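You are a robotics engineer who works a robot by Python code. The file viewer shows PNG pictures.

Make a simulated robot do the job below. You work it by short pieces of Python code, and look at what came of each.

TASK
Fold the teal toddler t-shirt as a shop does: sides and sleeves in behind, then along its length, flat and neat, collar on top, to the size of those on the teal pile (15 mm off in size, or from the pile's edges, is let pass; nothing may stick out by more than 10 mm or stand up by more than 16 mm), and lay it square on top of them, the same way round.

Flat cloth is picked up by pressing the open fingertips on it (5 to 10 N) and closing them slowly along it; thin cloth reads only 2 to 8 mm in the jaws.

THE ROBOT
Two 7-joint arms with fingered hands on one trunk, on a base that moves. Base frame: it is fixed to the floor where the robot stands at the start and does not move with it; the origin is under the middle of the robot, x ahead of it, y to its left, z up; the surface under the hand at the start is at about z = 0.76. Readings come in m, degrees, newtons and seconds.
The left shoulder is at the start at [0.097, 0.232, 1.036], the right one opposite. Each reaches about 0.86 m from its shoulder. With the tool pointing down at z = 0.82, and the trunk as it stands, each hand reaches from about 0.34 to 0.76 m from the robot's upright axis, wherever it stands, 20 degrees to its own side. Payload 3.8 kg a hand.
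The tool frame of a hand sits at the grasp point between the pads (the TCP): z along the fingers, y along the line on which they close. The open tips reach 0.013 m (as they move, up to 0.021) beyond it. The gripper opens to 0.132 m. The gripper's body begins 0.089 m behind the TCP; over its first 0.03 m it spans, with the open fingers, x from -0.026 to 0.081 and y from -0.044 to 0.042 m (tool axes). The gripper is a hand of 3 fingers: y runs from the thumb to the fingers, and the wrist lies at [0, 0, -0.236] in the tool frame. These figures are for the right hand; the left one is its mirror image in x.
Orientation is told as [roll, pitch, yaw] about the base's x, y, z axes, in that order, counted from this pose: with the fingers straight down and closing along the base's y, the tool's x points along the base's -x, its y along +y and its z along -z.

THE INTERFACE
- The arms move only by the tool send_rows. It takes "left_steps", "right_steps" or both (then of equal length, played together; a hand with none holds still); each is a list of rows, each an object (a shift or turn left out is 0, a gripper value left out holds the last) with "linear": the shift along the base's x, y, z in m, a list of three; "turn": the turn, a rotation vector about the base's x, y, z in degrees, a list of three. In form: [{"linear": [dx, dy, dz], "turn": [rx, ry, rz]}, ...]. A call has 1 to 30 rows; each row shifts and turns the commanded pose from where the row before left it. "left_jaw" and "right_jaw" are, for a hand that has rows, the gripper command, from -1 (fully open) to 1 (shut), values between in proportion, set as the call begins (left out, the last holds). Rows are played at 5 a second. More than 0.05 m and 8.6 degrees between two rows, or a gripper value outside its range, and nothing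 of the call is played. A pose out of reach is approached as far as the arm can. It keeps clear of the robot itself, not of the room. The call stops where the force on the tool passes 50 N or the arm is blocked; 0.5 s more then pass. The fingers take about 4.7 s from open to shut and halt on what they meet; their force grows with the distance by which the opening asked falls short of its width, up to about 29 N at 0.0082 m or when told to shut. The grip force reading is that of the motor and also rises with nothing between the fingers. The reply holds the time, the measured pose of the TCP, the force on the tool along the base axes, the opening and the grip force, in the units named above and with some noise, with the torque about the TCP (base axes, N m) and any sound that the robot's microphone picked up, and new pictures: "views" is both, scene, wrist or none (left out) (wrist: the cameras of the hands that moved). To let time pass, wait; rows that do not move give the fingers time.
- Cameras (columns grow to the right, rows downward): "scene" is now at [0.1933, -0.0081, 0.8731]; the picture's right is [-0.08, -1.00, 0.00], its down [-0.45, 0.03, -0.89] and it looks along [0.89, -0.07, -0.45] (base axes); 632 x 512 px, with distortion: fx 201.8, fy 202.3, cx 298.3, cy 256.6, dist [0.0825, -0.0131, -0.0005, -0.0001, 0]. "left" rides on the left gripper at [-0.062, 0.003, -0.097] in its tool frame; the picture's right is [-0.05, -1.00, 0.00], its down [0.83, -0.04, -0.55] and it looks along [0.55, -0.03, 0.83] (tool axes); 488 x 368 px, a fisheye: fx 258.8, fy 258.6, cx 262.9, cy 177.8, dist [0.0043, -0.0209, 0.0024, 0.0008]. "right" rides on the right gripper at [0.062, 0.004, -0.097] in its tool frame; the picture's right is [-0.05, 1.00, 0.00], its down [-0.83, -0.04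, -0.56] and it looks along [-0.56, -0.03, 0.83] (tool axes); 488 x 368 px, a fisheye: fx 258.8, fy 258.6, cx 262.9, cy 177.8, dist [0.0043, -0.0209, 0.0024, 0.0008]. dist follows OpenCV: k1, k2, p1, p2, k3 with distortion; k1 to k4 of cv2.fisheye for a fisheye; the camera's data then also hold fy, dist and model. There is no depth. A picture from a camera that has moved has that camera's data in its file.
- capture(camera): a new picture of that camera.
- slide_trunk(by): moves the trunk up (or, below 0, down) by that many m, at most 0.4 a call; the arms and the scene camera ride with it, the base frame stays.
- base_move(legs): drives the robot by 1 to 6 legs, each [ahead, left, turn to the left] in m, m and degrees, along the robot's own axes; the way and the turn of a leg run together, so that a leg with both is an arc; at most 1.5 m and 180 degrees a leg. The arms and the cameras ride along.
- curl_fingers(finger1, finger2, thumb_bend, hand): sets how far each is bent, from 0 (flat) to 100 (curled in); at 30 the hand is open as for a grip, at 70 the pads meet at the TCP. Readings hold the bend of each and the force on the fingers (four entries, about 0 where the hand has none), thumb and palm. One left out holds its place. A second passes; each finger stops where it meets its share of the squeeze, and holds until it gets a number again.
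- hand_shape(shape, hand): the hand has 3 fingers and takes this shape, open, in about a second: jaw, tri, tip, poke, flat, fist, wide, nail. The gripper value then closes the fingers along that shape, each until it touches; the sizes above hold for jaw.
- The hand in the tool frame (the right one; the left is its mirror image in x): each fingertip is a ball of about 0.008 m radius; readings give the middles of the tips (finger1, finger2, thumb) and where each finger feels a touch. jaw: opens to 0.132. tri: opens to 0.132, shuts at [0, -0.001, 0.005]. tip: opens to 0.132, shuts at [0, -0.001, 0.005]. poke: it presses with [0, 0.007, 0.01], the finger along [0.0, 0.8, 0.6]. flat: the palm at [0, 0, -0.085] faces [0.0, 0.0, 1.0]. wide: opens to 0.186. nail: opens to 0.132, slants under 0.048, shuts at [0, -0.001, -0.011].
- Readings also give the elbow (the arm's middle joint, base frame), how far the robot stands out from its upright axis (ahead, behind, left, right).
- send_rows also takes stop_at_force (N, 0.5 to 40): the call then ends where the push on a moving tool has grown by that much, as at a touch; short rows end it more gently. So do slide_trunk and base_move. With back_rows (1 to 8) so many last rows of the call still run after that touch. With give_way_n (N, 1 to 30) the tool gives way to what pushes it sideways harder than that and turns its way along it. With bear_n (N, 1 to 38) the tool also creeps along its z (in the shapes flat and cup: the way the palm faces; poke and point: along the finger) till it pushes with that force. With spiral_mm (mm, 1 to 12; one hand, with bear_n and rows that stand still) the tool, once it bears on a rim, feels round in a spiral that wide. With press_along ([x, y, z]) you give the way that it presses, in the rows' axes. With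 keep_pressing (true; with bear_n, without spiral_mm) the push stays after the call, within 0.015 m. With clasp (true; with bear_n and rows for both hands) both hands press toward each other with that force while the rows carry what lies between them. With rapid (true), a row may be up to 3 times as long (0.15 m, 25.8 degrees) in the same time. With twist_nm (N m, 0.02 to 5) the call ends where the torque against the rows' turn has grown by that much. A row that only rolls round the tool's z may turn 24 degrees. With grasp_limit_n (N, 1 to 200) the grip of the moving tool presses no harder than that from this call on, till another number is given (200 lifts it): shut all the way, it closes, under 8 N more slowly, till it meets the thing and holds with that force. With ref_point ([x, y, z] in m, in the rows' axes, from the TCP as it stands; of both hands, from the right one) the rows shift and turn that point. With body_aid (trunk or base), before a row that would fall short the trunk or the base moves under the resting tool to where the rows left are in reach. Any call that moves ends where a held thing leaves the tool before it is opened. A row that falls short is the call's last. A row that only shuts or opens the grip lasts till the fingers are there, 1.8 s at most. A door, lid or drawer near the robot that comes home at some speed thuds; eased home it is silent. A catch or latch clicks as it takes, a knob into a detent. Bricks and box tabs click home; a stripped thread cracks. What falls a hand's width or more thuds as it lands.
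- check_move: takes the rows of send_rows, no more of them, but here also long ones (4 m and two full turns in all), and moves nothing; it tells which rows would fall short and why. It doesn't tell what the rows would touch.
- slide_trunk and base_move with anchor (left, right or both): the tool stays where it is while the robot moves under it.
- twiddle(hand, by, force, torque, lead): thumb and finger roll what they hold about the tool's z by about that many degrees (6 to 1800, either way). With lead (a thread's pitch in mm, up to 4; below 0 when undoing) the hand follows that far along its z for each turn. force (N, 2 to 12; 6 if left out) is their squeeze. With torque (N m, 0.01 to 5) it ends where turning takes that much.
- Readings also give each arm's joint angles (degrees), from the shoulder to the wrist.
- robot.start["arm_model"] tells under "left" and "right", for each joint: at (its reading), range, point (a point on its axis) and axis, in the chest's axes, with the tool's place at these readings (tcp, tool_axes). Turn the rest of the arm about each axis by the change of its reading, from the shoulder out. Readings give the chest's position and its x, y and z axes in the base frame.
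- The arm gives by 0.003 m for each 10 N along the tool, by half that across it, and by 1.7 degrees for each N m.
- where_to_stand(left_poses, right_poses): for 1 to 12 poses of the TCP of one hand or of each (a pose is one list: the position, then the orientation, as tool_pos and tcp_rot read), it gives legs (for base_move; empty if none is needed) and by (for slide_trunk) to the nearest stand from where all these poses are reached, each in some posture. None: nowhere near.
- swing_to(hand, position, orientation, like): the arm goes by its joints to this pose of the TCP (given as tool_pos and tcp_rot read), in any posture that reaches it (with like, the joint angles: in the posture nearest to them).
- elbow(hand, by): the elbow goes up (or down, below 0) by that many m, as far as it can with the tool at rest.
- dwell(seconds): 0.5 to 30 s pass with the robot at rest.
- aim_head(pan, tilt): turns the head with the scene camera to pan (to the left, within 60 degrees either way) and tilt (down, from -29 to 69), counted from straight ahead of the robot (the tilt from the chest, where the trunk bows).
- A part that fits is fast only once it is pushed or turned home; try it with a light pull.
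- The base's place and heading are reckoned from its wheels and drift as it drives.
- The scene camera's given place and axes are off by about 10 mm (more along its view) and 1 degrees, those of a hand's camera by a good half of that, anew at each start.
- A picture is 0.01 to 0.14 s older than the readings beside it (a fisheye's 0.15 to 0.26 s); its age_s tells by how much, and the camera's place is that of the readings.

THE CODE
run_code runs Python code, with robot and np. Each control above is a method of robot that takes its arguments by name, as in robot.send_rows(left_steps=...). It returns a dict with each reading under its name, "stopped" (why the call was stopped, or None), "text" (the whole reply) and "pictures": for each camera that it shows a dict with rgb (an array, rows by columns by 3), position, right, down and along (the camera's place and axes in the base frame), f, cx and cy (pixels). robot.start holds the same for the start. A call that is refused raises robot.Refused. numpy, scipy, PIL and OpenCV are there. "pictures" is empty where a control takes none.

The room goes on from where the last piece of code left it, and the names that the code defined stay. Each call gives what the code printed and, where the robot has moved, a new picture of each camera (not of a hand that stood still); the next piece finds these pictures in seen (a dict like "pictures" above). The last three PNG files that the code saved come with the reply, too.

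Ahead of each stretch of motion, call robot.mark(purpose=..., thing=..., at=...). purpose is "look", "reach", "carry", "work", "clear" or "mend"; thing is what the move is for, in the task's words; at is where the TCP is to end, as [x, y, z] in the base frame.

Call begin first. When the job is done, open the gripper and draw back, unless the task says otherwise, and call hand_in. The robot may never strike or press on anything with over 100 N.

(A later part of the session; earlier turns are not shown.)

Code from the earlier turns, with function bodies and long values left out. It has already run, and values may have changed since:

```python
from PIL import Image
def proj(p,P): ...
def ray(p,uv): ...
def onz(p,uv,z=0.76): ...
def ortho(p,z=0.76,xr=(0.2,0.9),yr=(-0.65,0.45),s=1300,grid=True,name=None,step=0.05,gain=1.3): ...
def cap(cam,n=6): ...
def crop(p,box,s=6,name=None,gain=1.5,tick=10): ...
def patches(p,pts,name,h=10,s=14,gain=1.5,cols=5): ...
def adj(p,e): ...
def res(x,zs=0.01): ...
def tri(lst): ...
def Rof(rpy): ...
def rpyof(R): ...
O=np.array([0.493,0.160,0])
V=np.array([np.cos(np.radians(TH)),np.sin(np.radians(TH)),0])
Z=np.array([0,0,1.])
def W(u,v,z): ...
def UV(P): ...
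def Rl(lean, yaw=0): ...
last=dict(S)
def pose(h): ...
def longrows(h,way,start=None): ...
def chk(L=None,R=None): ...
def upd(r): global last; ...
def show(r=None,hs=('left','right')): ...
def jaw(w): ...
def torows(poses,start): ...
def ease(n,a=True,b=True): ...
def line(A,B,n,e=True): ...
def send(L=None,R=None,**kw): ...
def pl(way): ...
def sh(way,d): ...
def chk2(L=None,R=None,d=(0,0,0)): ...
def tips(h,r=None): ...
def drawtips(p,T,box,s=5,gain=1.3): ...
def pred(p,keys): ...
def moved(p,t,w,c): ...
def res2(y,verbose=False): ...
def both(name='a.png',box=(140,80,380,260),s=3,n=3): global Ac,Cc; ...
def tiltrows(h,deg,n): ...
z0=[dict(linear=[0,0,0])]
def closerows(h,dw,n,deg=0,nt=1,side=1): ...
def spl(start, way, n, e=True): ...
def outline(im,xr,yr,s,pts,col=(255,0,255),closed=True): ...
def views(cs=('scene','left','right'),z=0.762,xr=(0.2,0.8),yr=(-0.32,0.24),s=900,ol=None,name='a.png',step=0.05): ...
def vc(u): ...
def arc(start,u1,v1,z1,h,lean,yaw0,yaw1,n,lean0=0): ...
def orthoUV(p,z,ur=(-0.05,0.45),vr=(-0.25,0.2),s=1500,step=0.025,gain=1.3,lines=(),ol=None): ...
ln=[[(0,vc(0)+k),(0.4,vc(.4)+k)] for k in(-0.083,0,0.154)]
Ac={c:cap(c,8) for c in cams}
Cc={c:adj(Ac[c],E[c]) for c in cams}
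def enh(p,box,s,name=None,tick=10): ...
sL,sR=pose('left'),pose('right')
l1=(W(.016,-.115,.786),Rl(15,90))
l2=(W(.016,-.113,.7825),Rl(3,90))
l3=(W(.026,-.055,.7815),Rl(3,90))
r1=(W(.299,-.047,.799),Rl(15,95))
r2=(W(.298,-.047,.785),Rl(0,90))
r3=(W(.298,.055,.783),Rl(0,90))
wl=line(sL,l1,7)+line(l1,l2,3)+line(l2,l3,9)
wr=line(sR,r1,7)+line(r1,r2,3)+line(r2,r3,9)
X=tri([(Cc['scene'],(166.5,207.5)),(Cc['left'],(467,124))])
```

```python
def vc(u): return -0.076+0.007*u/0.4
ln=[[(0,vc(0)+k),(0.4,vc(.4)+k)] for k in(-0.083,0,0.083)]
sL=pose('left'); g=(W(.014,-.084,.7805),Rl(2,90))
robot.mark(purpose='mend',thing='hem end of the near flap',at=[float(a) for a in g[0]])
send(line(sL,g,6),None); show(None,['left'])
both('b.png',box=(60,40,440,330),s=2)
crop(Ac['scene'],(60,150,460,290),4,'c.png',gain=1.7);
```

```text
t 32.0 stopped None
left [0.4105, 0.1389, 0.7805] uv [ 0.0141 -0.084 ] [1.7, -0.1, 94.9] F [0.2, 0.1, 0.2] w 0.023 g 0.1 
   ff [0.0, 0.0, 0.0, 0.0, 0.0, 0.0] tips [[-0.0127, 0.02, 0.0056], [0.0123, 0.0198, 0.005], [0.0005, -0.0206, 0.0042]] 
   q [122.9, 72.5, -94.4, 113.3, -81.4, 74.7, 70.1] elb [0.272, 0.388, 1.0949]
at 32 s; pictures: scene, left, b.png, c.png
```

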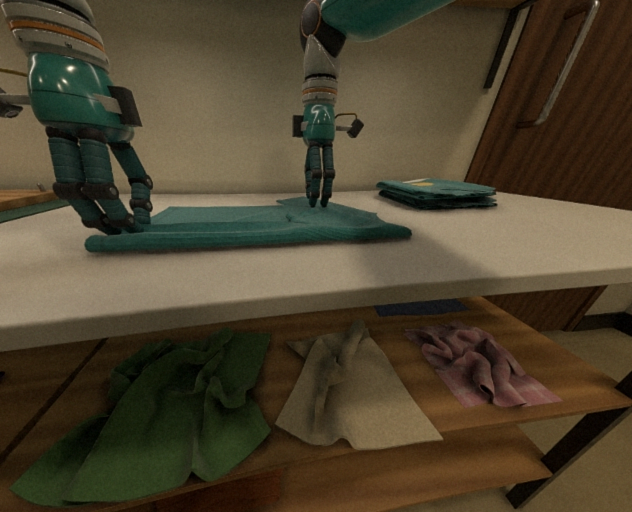

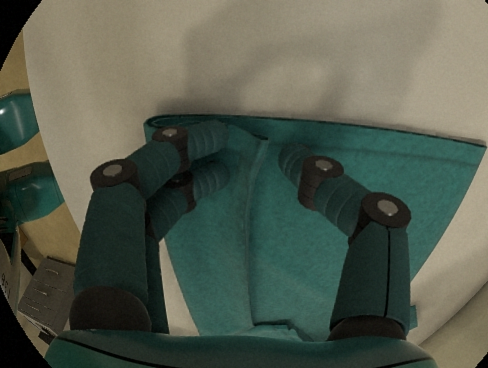

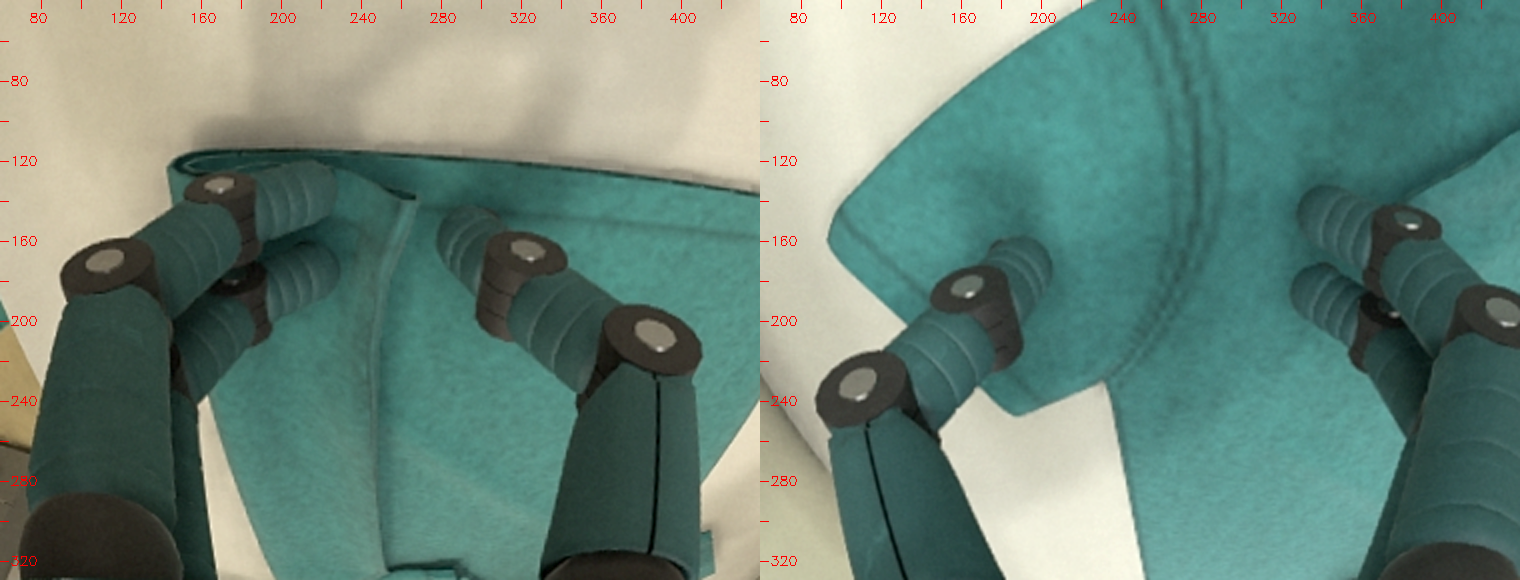

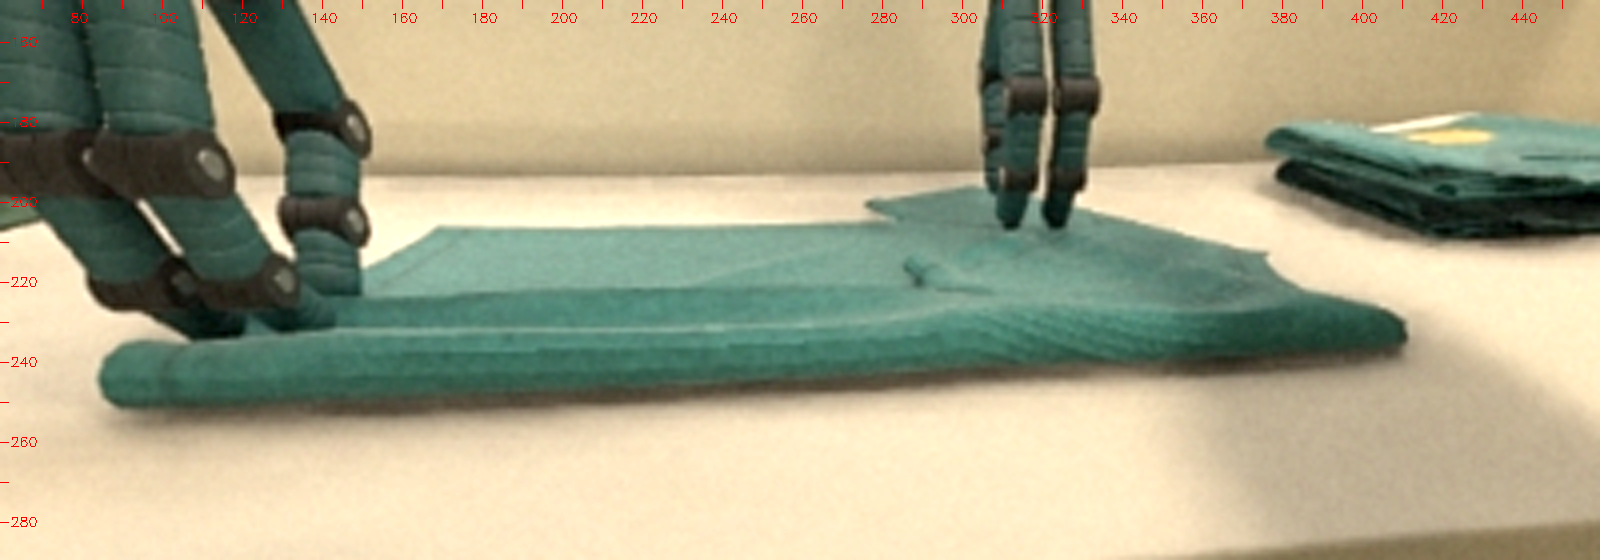

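```python
for nm,uv,z in[('fold corner',(143,122),.769),('flap corner',(267,139),.768),('HF',(486,146),.7615),('armpit',(252,324),.768),('fold mid',(192,320),.768),('fold q',(168,256),.768)]:
    print(nm,np.round(UV(onz(Cc['left'],[uv],z))[0],4))
Image.fromarray(orthoUV(Cc['left'],0.766,vr=(-0.2,0.12),s=2500,ur=(-0.05,0.35),lines=ln)).save('a.png')
```

```text
fold corner [-0.0023 -0.1442]
flap corner [ 0.0058 -0.0772]
HF [-0.0038  0.081 ]
armpit [ 0.2249 -0.0797]
fold mid [ 0.2301 -0.1483]
fold q [ 0.1095 -0.1491]
at 32 s; pictures: a.png
```

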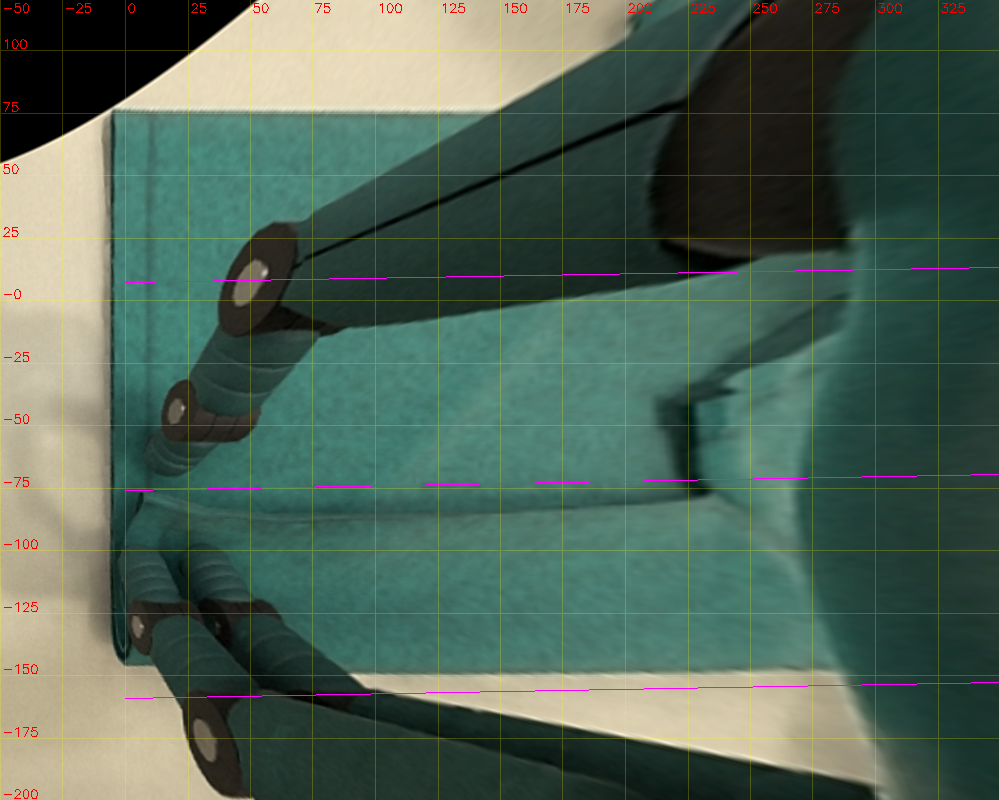

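```python
def vc(u): return -0.073+0.004*u/0.4
ln=[[(0,vc(0)+k),(0.4,vc(.4)+k)] for k in(-0.081,0,0.081)]
Lf=[(W(.016,.06,.82),Rl(0,90)),(W(.016,.06,.774),Rl(0,90)),(W(.016,-.03,.787),Rl(-25,90))]
Rf=[(W(.29,.138,.82),Rl(0,112)),(W(.29,.138,.774),Rl(0,112)),(W(.29,0.01,.86),Rl(-8,90)),(W(.29,-.105,.792),Rl(-15,65))]
Ll=[(W(.2,-.01,.86),Rl(0,45)),(W(.36,-.01,.83),Rl(0,0)),(W(.36,-.01,.778),Rl(0,0)),(W(.2,-.01,.86),Rl(0,0)),(W(.04,-.01,.80),Rl(0,0))]
Rl_=[(W(.36,-.13,.86),Rl(0,30)),(W(.36,-.135,.83),Rl(0,0)),(W(.36,-.135,.778),Rl(0,0)),(W(.2,-.135,.86),Rl(0,0)),(W(.04,-.135,.80),Rl(0,0))]
for f,s_ in((0.04,0),(0.06,0),(0.06,0.03),(0.05,-0.03)):
    print(f,s_)
    chk2(Lf,Rf,(-f,-s_,0)); chk2(Lf+Ll[:1]+Ll,Rf+Rl_,(-f,-s_,0)) if 0 else None
    chk2(Ll,Rl_,(-f,-s_,0))
```

```text
0.04 0
Traceback (most recent call last):
  File "code33", line 10, in <module>
    chk2(Lf,Rf,(-f,-s_,0)); chk2(Lf+Ll[:1]+Ll,Rf+Rl_,(-f,-s_,0)) if 0 else None
    ~~~~^^^^^^^^^^^^^^^^^^
  File "code10", line 7, in chk2
    r=robot.check_move(**kw); print('   '+' | '.join(l[:170] for l in r['text'].split('\n') if 'fingertips' not in l))
Refused: give rows for one hand, or as many for the one as for the other
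at 32 s; pictures: none, as the robot has not moved
```

```python
Lf=[(W(.016,.06,.82),Rl(0,90)),(W(.016,.06,.774),Rl(0,90)),(W(.016,.01,.80),Rl(-12,90)),(W(.016,-.03,.787),Rl(-25,90))]
for f,s_ in((0.04,0),(0.06,0),(0.06,0.03),(0.05,-0.03)):
    print(f,s_)
    chk2(Lf,Rf,(-f,-s_,0))
    chk2(Ll,Rl_,(-f,-s_,0))
```

```text
0.04 0
   every row is in reach
   every row is in reach
0.06 0
   every row is in reach
   every row is in reach
0.06 0.03
   every row is in reach
   every row is in reach
0.05 -0.03
   every row is in reach
   every row is in reach
at 32 s; pictures: scene
```

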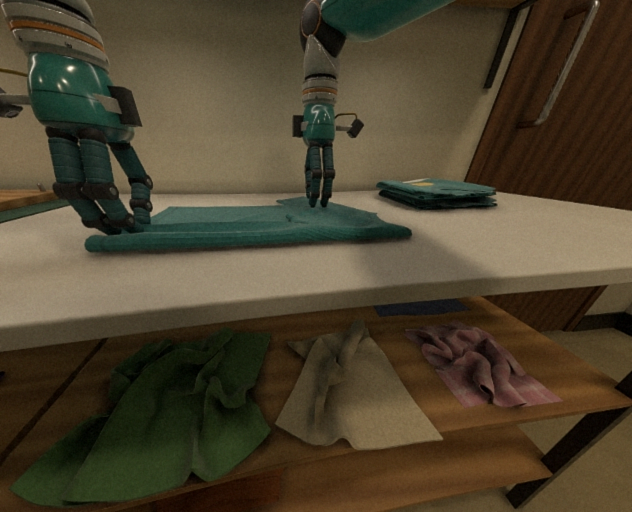

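```python
sL=pose('left'); g=(W(.009,-.098,.780),Rl(2,90))
robot.mark(purpose='mend',thing='hem end of the near flap',at=[float(a) for a in g[0]])
send(line(sL,g,4),None); show(None,['left'])
Aprev=cap('scene',3)
robot.mark(purpose='look',thing='shelf over the table',at=[float(a) for a in g[0]])
r=upd(robot.aim_head(pan=-4.4,tilt=8)); print(r['head pan, tilt'])
both('b.png',box=(60,40,440,330),s=2)
print(Ac['scene']['position'],Ac['scene']['along'])
crop(Ac['scene'],(0,0,632,400),2,'c.png',gain=1.7,tick=20);
```

```text
t 33.2 stopped None
left [0.3959, 0.1434, 0.7797] uv [ 0.0084 -0.0981] [2.1, -0.2, 94.9] F [0.5, 0.1, 0.2] w 0.023 g 0.0 
   ff [0.0, 0.1, 0.0, 0.0, 0.0, 0.1] tips [[-0.0127, 0.02, 0.0056], [0.0123, 0.0198, 0.005], [0.0005, -0.0206, 0.0042]] 
   q [122.7, 74.3, -94.3, 116.4, -81.7, 74.7, 71.4] elb [0.2662, 0.396, 1.096]
[-4.4, 8.0]
[ 0.1265 -0.0579  0.9084] [ 0.9873 -0.0766 -0.1391]
at 34 s; pictures: scene, left, b.png, c.png
```

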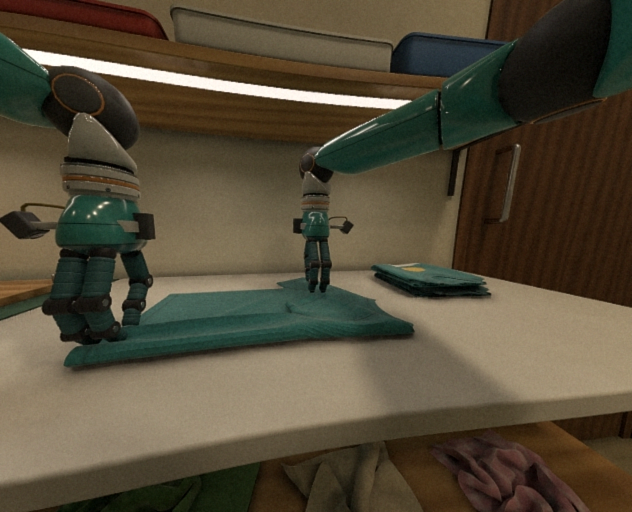

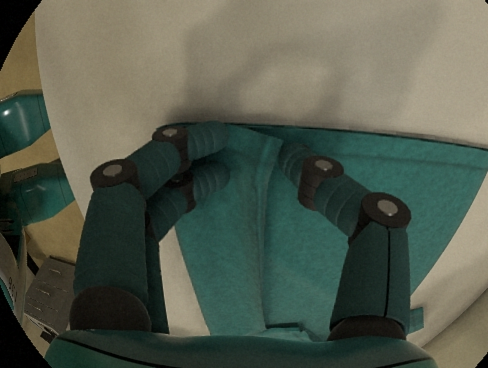

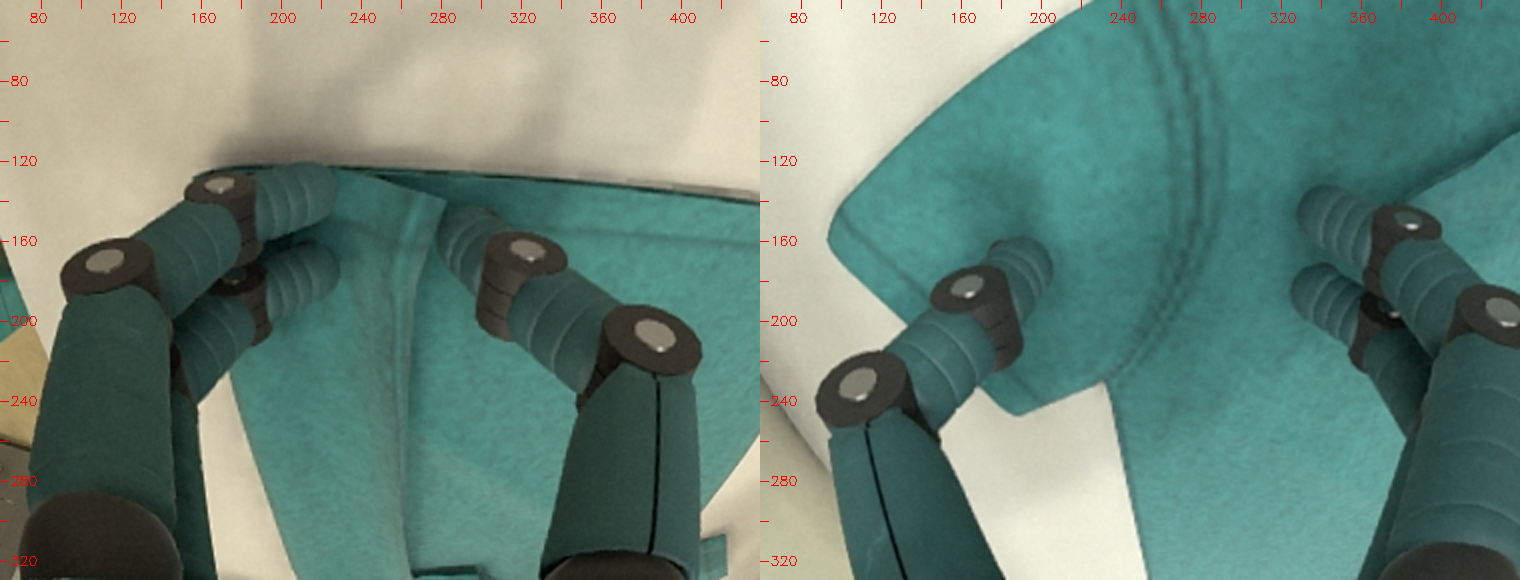

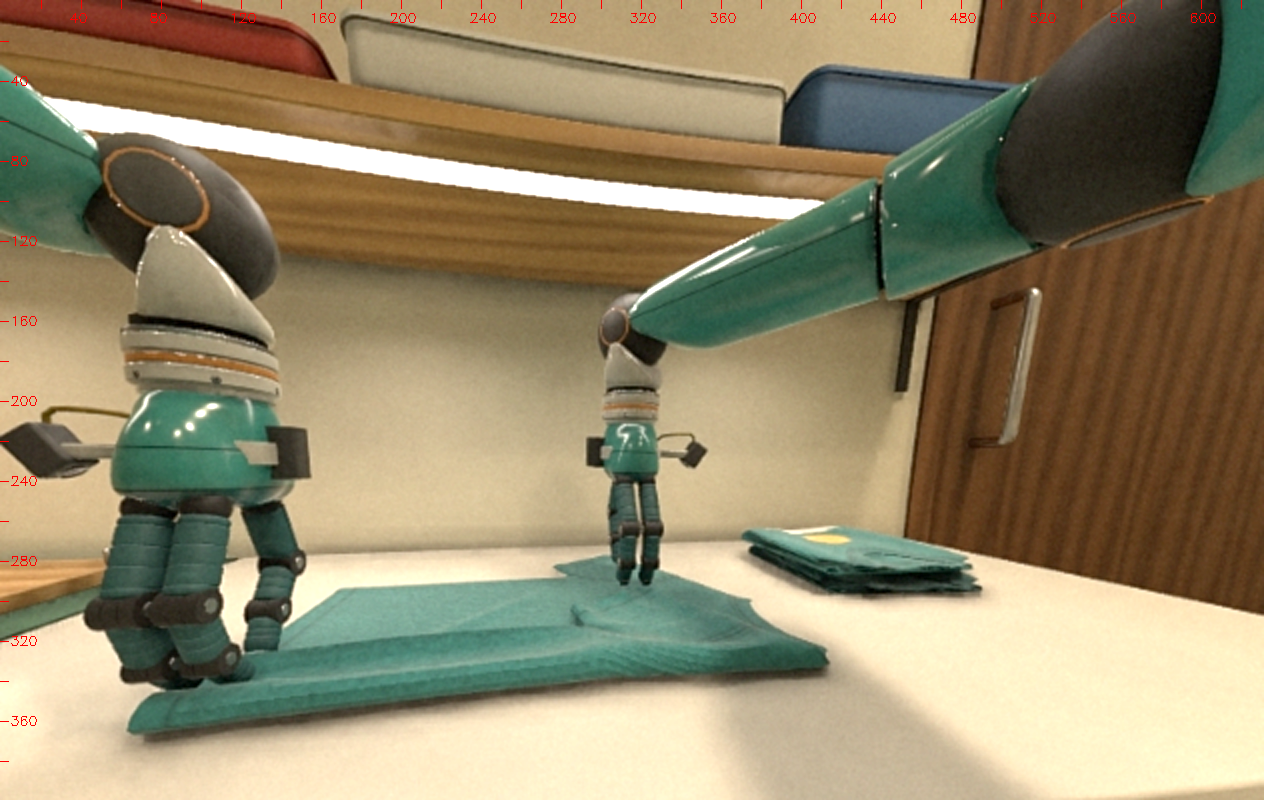

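```python
p=Cc['scene']
def onv(p,uv,v):
    d=ray(p,[uv])[0]; t=(v-(p['position']-O)@V)/(d@V); return p['position']+t*d
vw=UV(onz(p,[(280,272)],0.759))[0]; print('wall',vw, UV(np.array([0.768,-0.10,0])))
vwall=0.252
X=onv(p,(280,139),vwall); print('junction',X); zs=X[2]
for uv in[(280,77),(280,92),(280,103)]: Y=onz(p,[uv],zs)[0]; print(Y,UV(Y))
print('wrist top',onv(p,(313,146),0.055), 'tcp',last['right_tool_pos'])
for nm,uv,z in[('fold corner',(157,128),.767),('flap corner',(281,140),.768),('armpit',(266,326),.768),('fold mid',(204,320),.768),('fold q',(181,256),.768)]:
    print(nm,np.round(UV(onz(Cc['left'],[uv],z))[0],4))
```

```text
wall [0.23199961 0.260562  ] [0.28209955 0.2522793 ]
junction [ 0.76386959 -0.05414998  1.14506177]
[ 0.52925093 -0.05823292  1.14506177] [0.22050094 0.01786253]
[ 0.56622221 -0.05757531  1.14506177] [0.22293932 0.05475918]
[ 0.59902708 -0.05699655  1.14506177] [0.22510763 0.08749742]
wrist top [ 0.5718579  -0.12181095  1.05981202] tcp [0.5723, -0.1328, 0.783]
fold corner [-0.0035 -0.1514]
flap corner [ 0.0002 -0.0842]
armpit [ 0.2216 -0.0785]
fold mid [ 0.2192 -0.1478]
fold q [ 0.1017 -0.152 ]
at 34 s; pictures: none, as the robot has not moved
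```

```python
d=np.array([0.045,0,0])
hL=(W(.013,.058,.815)-d,Rl(0,90)); hR=(W(.297,.141,.815)-d,Rl(0,113))
sL,sR=pose('left'),pose('right')
wl=spl(sL,[(sL[0]+0.018*Z+0.002*V,sL[1]),(W(.011,-.05,.815),Rl(0,90)),hL],9); wr=spl(sR,[(sR[0]+0.018*Z+0.004*V,Rl(0,96)),hR],9)
chk2(wl,wr)
robot.mark(purpose='reach',thing='far side and sleeve of the teal t-shirt',at=[float(a) for a in hR[0]+d])
send(wl,wr,left_jaw=jaw(0.034),right_jaw=jaw(0.034))
r=upd(robot.base_move(legs=[[0.045,0,0]])); show(); print(r['robot x, y, heading'])
both('b.png',box=(0,0,488,368),s=2,n=5)
Image.fromarray(np.hstack([orthoUV(Cc['left'],0.762,vr=(-0.2,0.2),s=2000,ur=(-0.05,0.3),lines=ln),orthoUV(Cc['right'],0.762,vr=(-0.2,0.2),s=2000,ur=(0.1,0.45),lines=ln)])).save('a.png')
```

```text
every row is in reach
t 38.1 stopped None
left [0.5509, 0.151, 0.8153] uv [0.0138 0.0569] [0.0, 0.4, 94.9] F [0.2, 0.1, 0.2] w 0.0335 g 0.0 
   ff [0.0, 0.0, 0.0, 0.0, 0.1, 0.1] tips [[-0.0121, 0.0254, 0.0053], [0.0122, 0.0248, 0.0045], [-0.0001, -0.026, 0.0041]] 
   q [125.6, 66.1, -93.5, 90.5, -76.4, 79.0, 54.3] elb [0.338, 0.3572, 1.0999]
right [0.6576, -0.1241, 0.8153] uv [0.2969 0.1402] [-0.2, 0.2, 117.3] F [-0.1, 0.1, 0.4] w 0.0338 g 0.1 
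   ff [0.0, 0.0, 0.1, 0.1, 0.0, 0.0] tips [[0.0117, 0.0247, 0.0051], [-0.0121, 0.0244, 0.0051], [0.0003, -0.0268, 0.004]] 
   q [122.6, 29.7, -80.2, 38.1, 95.5, -89.9, -172.3] elb [0.3959, -0.2701, 1.0479]
[-0.0271, -0.047, -0.0]
at 38 s; pictures: scene, right, left, b.png, a.png
```

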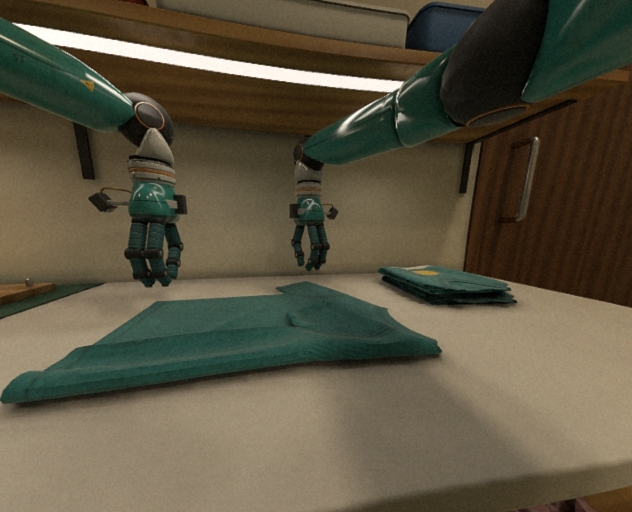

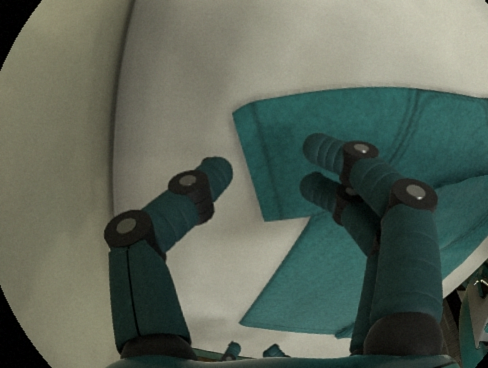

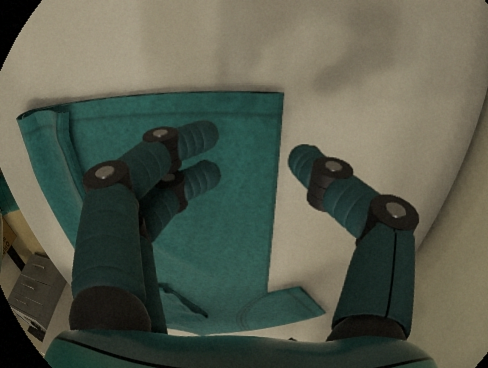

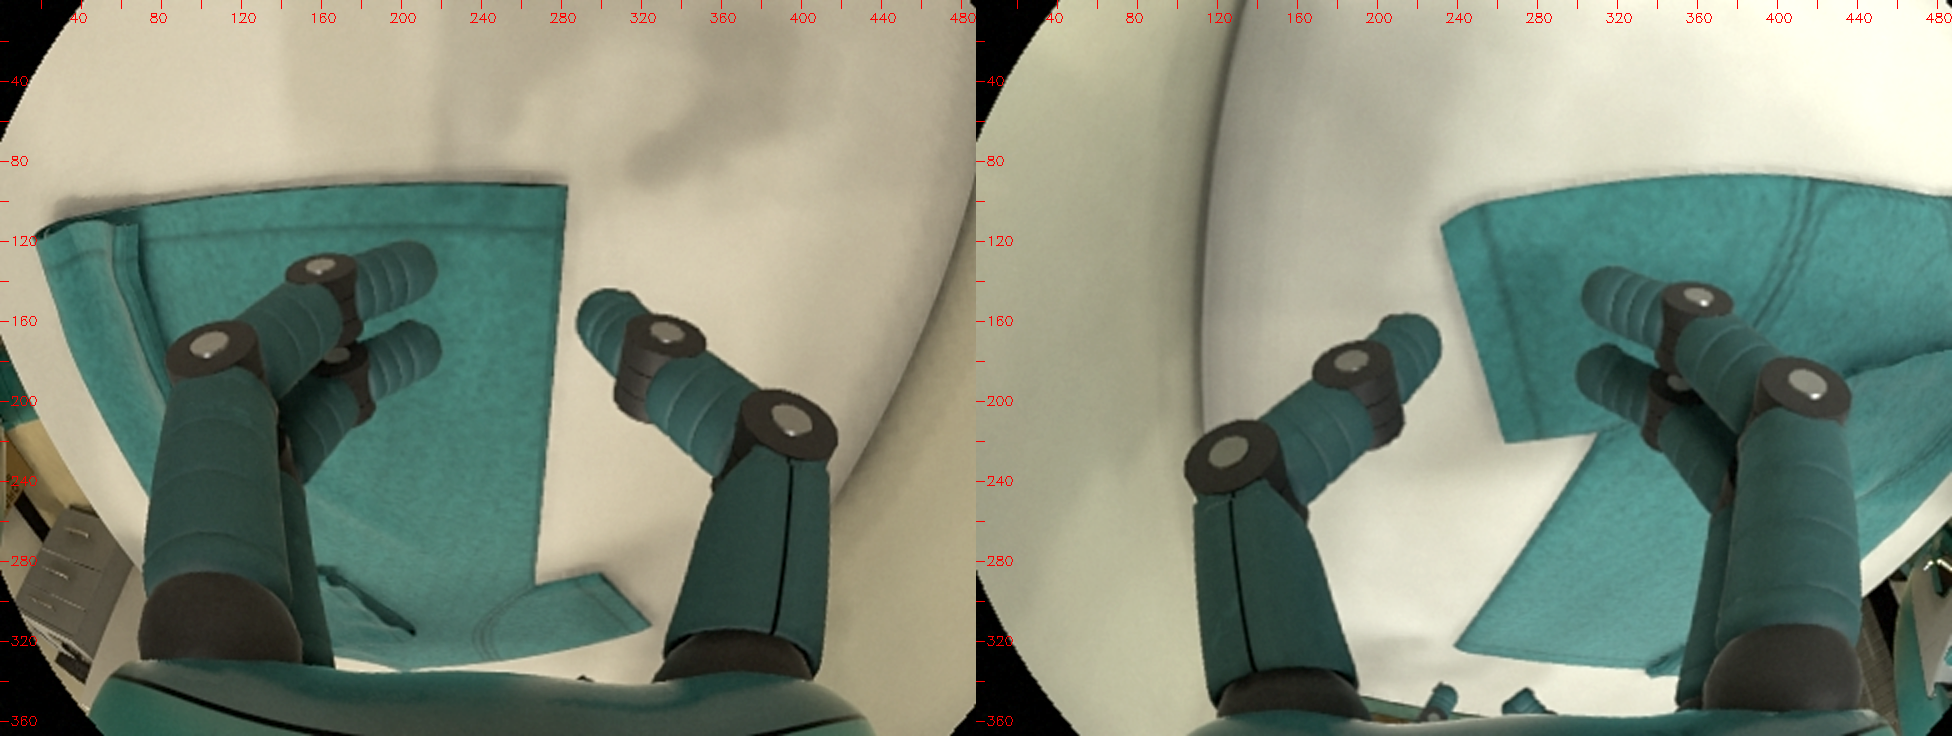

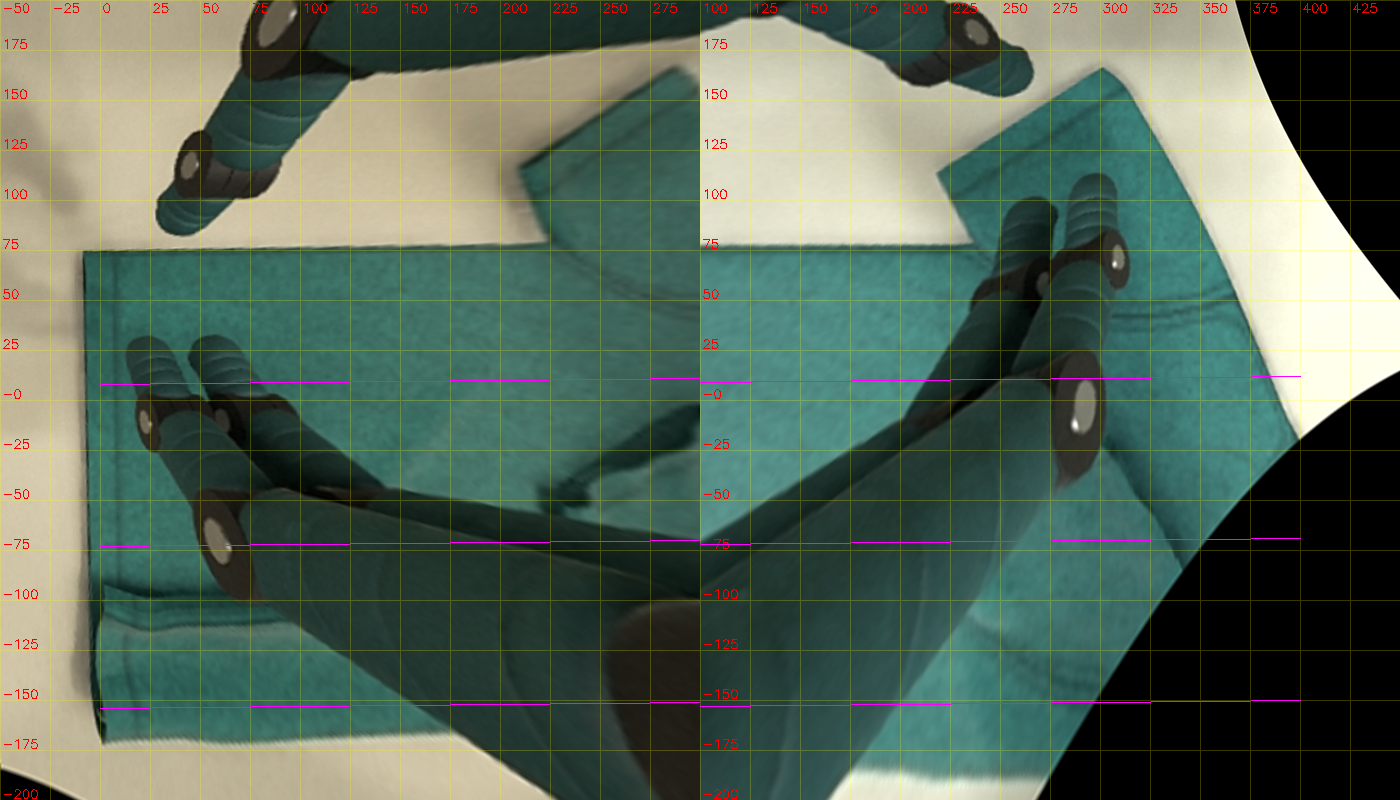

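```python
gL=(W(.009,.0535,.780),Rl(3.3,90)); gR=(W(.2925,.135,.780),Rl(3.3,110))
chk2([gL],[gR])
robot.mark(purpose='reach',thing='far side and sleeve of the teal t-shirt',at=[float(gR[0][0]),float(gR[0][1]),0.774])
send(line(pose('left'),gL,4),line(pose('right'),gR,4))
r=upd(robot.send_rows(left_steps=z0*5,right_steps=z0*5,bear_n=6)); show(); print(r['left_wrist_torque'],r['right_wrist_torque'])
both()
```

```text
right hand would fall short: row 1 (row 1: joint 7 at its end (1 is at the shoulder); short by 0.006 m and 1.0 degrees; another posture of the arm reaches the last pose; 
t 40.7 stopped None
left [0.5476, 0.1554, 0.7742] uv [0.0092 0.054 ] [2.9, -0.1, 95.0] F [1.2, 0.9, 5.7] w 0.0338 g 0.0 
   ff [0.1, 0.0, 0.0, 0.0, 4.6, 0.0] tips [[-0.0121, 0.0254, 0.0053], [0.0122, 0.0248, 0.0045], [-0.0001, -0.026, 0.0041]] 
   q [121.5, 64.2, -94.3, 88.1, -76.6, 77.5, 52.8] elb [0.346, 0.3531, 1.0779]
right [0.6512, -0.1208, 0.7738] uv [0.2931 0.1341] [2.5, -1.1, 115.1] F [0.3, 0.0, 1.3] w 0.034 g 0.0 
   ff [0.0, 0.0, 0.0, 0.1, 0.0, 0.0] tips [[0.0117, 0.0247, 0.0051], [-0.0121, 0.0244, 0.0051], [0.0003, -0.0268, 0.004]] 
   q [118.0, 25.7, -74.5, 32.8, 90.1, -91.0, -172.6] elb [0.3959, -0.256, 1.017]
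[-0.03, -0.06, 0.01] [-0.01, 0.0, 0.01]
at 41 s; pictures: scene, right, left, a.png
```

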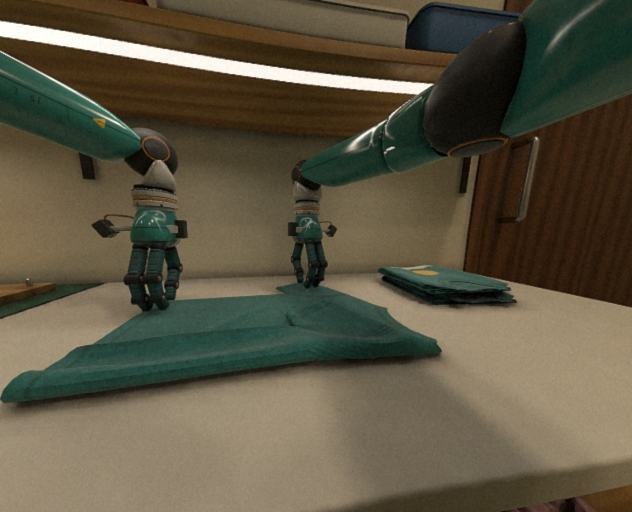

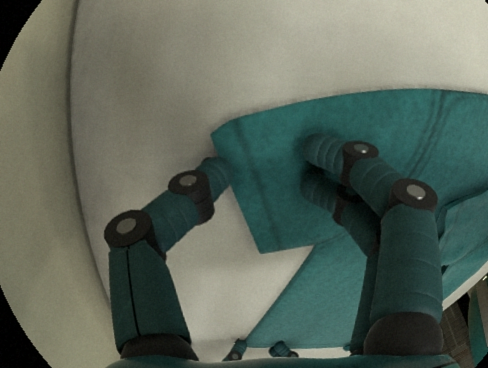

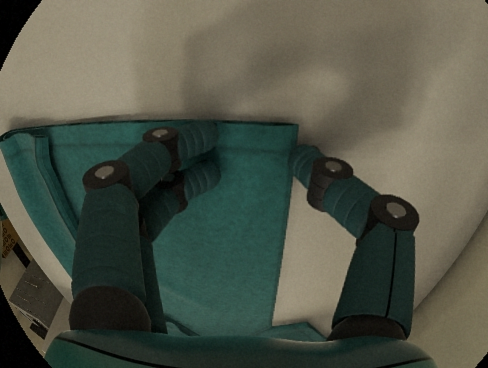

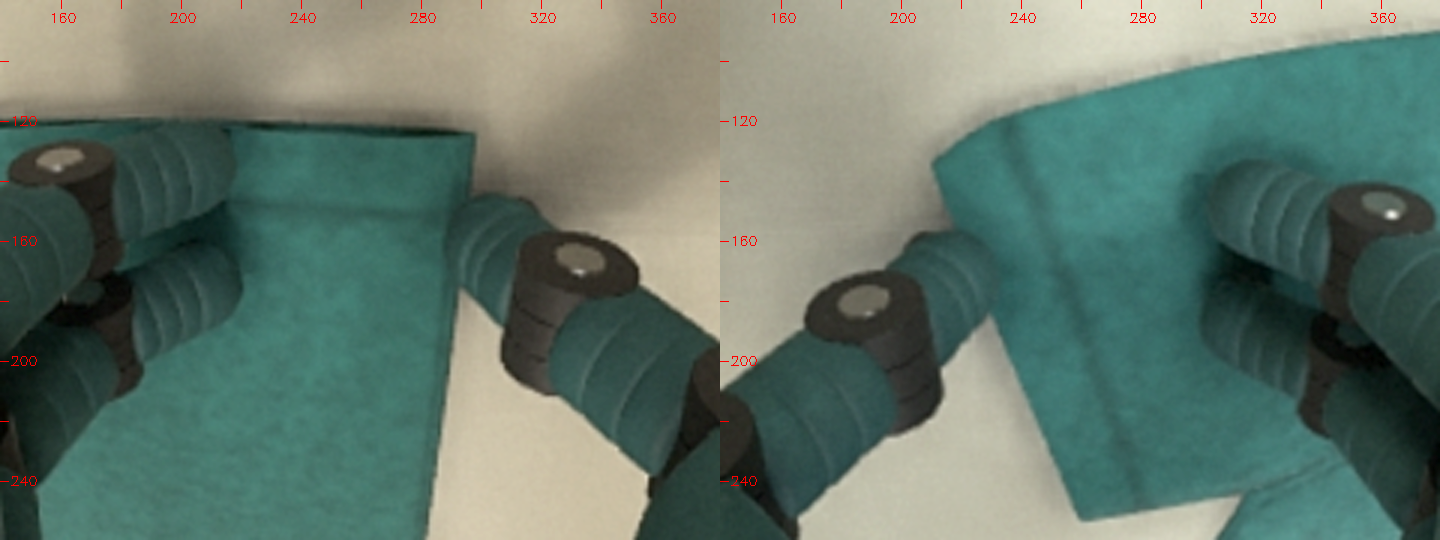

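```python
rows=[dict(linear=[0,0,0],turn=[0,0.5,-2.5])]*2+z0*2
robot.mark(purpose='work',thing='far side and sleeve of the teal t-shirt',at=[0.64,-0.125,0.774])
r=upd(robot.send_rows(right_steps=rows,bear_n=6)); show(None,['right']); print(r['right_wrist_torque'])
if r['right_contact_force'][2]>3.5:
    r=upd(robot.send_rows(left_steps=closerows('left',0.028,5,1.5,3,side=-1)+z0,right_steps=closerows('right',0.028,5,1.5,3,side=-1)+z0,bear_n=6,left_jaw=1,right_jaw=1,grasp_limit_n=12)); show()
both()
```

```text
t 42.0 stopped None
right [0.6515, -0.1201, 0.7733] uv [0.2924 0.1345] [3.2, -1.0, 110.0] F [-0.2, 0.8, 4.8] w 0.0345 g 0.1 
   ff [0.0, 0.0, 0.0, 0.0, 2.0, 0.0] tips [[0.0117, 0.0247, 0.0051], [-0.0122, 0.0254, 0.0048], [0.0003, -0.0268, 0.004]] 
   q [118.3, 24.1, -74.2, 29.4, 90.0, -91.6, -169.3] elb [0.3949, -0.2469, 1.0171]
[-0.02, -0.06, 0.02]
t 43.7 stopped None
left [0.533, 0.1533, 0.7746] uv [0.01   0.0393] [1.7, 0.1, 95.0] F [-0.6, 0.5, 7.6] w 0.0 g 0.1 
   ff [0.0, 0.0, 0.0, 0.0, 0.0, 0.1] tips [[-0.0113, 0.0071, 0.0056], [0.0123, 0.0073, 0.0065], [-0.0003, -0.012, 0.0048]] 
   q [121.7, 66.3, -94.4, 93.4, -78.3, 76.1, 56.1] elb [0.3391, 0.3629, 1.0821]
right [0.6382, -0.1259, 0.7739] uv [0.297  0.1208] [1.5, -1.2, 110.1] F [-1.3, -0.2, 8.3] w 0.0 g 2.2 
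   ff [0.1, 0.0, 0.0, 0.0, 0.0, 0.0] tips [[0.0123, 0.0056, 0.0061], [-0.0116, 0.0059, 0.0066], [0.0002, -0.0098, 0.0054]] 
   q [115.9, 31.9, -73.4, 45.8, 89.5, -90.2, -161.1] elb [0.3971, -0.2928, 1.0151]
at 44 s; pictures: scene, right, left, a.png
```

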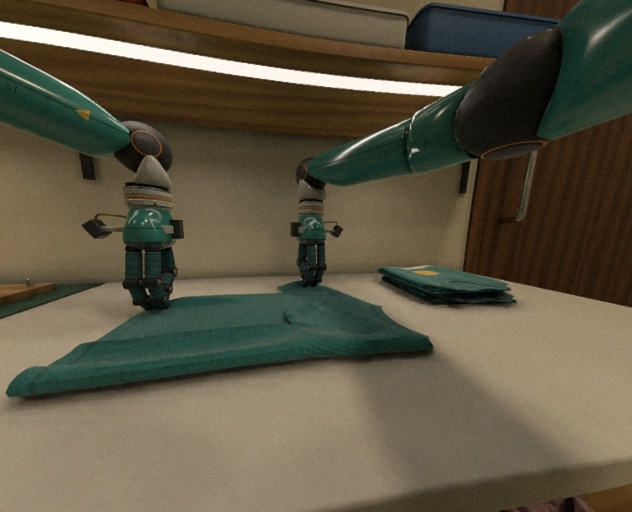

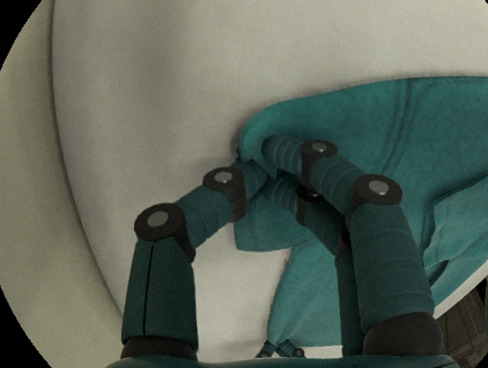

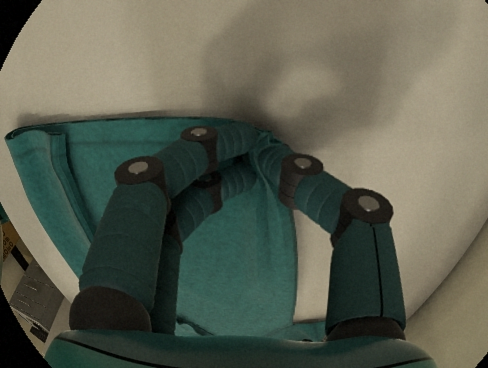

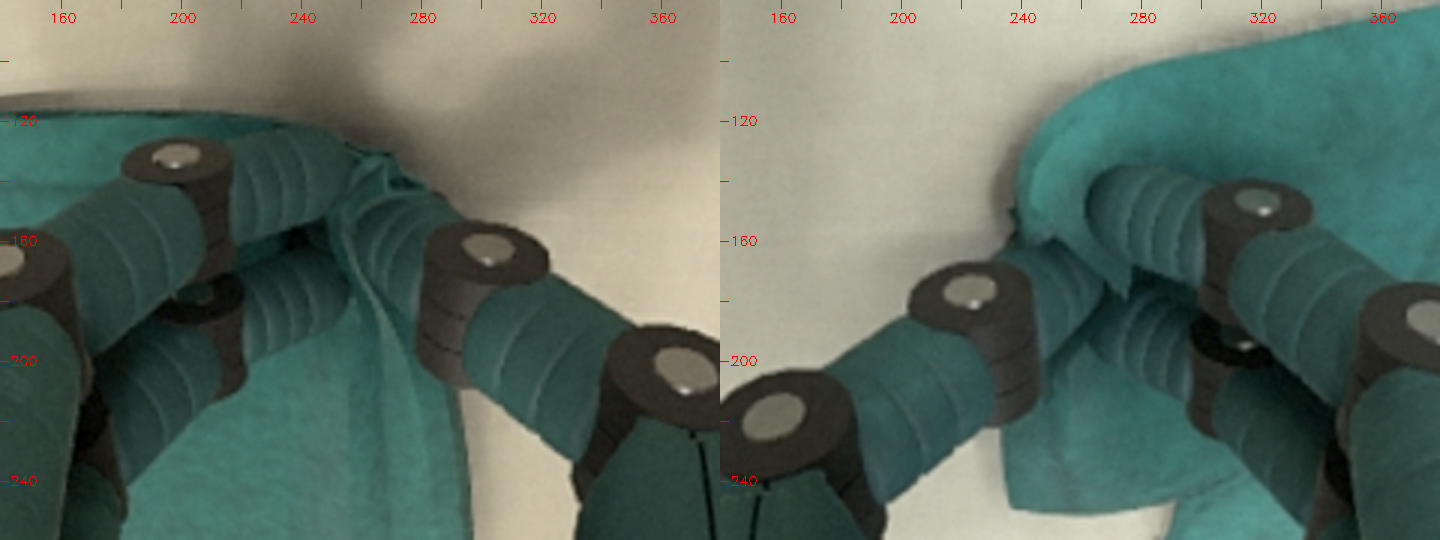

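```python
r=upd(robot.send_rows(left_steps=z0*3,right_steps=z0*3,bear_n=3,left_jaw=1,right_jaw=1)); show()
both('b.png')
for nm,c,uv,z in[('near fold hem','scene',(6,392),.768),('near fold sh','scene',(433,345),.769)]:
    print(nm,np.round(UV(onz(Cc[c],[uv],z))[0],4))
Image.fromarray(np.hstack([orthoUV(Cc['left'],0.769,vr=(-0.2,0.2),s=2000,ur=(-0.05,0.3),lines=ln),orthoUV(Cc['scene'],0.762,vr=(-0.2,0.2),s=2000,ur=(-0.05,0.45),lines=ln)])).save('a.png')
```

```text
t 45.3 stopped None
left [0.5332, 0.1536, 0.7747] uv [0.0097 0.0395] [1.8, 0.1, 94.9] F [0.2, -0.5, 2.5] w 0.0 g 12.2 
   ff [0.1, 0.1, 0.0, 0.0, 0.0, 0.0] tips [[-0.0124, 0.005, 0.0047], [0.0115, 0.0049, 0.0048], [-0.0001, -0.0093, 0.004]] 
   q [121.7, 66.5, -94.3, 93.6, -78.2, 76.1, 56.1] elb [0.3379, 0.3632, 1.082]
right [0.6388, -0.1256, 0.7739] uv [0.2968 0.1214] [1.6, -1.2, 110.1] F [-0.7, 0.3, 2.5] w 0.0 g 12.0 
   ff [0.1, 0.0, 0.0, 0.0, 0.1, 0.0] tips [[0.0121, 0.0042, 0.0047], [-0.0117, 0.004, 0.0055], [-0.0006, -0.0078, 0.0047]] 
   q [116.0, 31.9, -73.3, 45.7, 89.5, -90.3, -161.2] elb [0.3969, -0.2919, 1.015]
near fold hem [-0.0052 -0.1397]
near fold sh [ 0.3758 -0.141 ]
at 45 s; pictures: scene, b.png, a.png
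```

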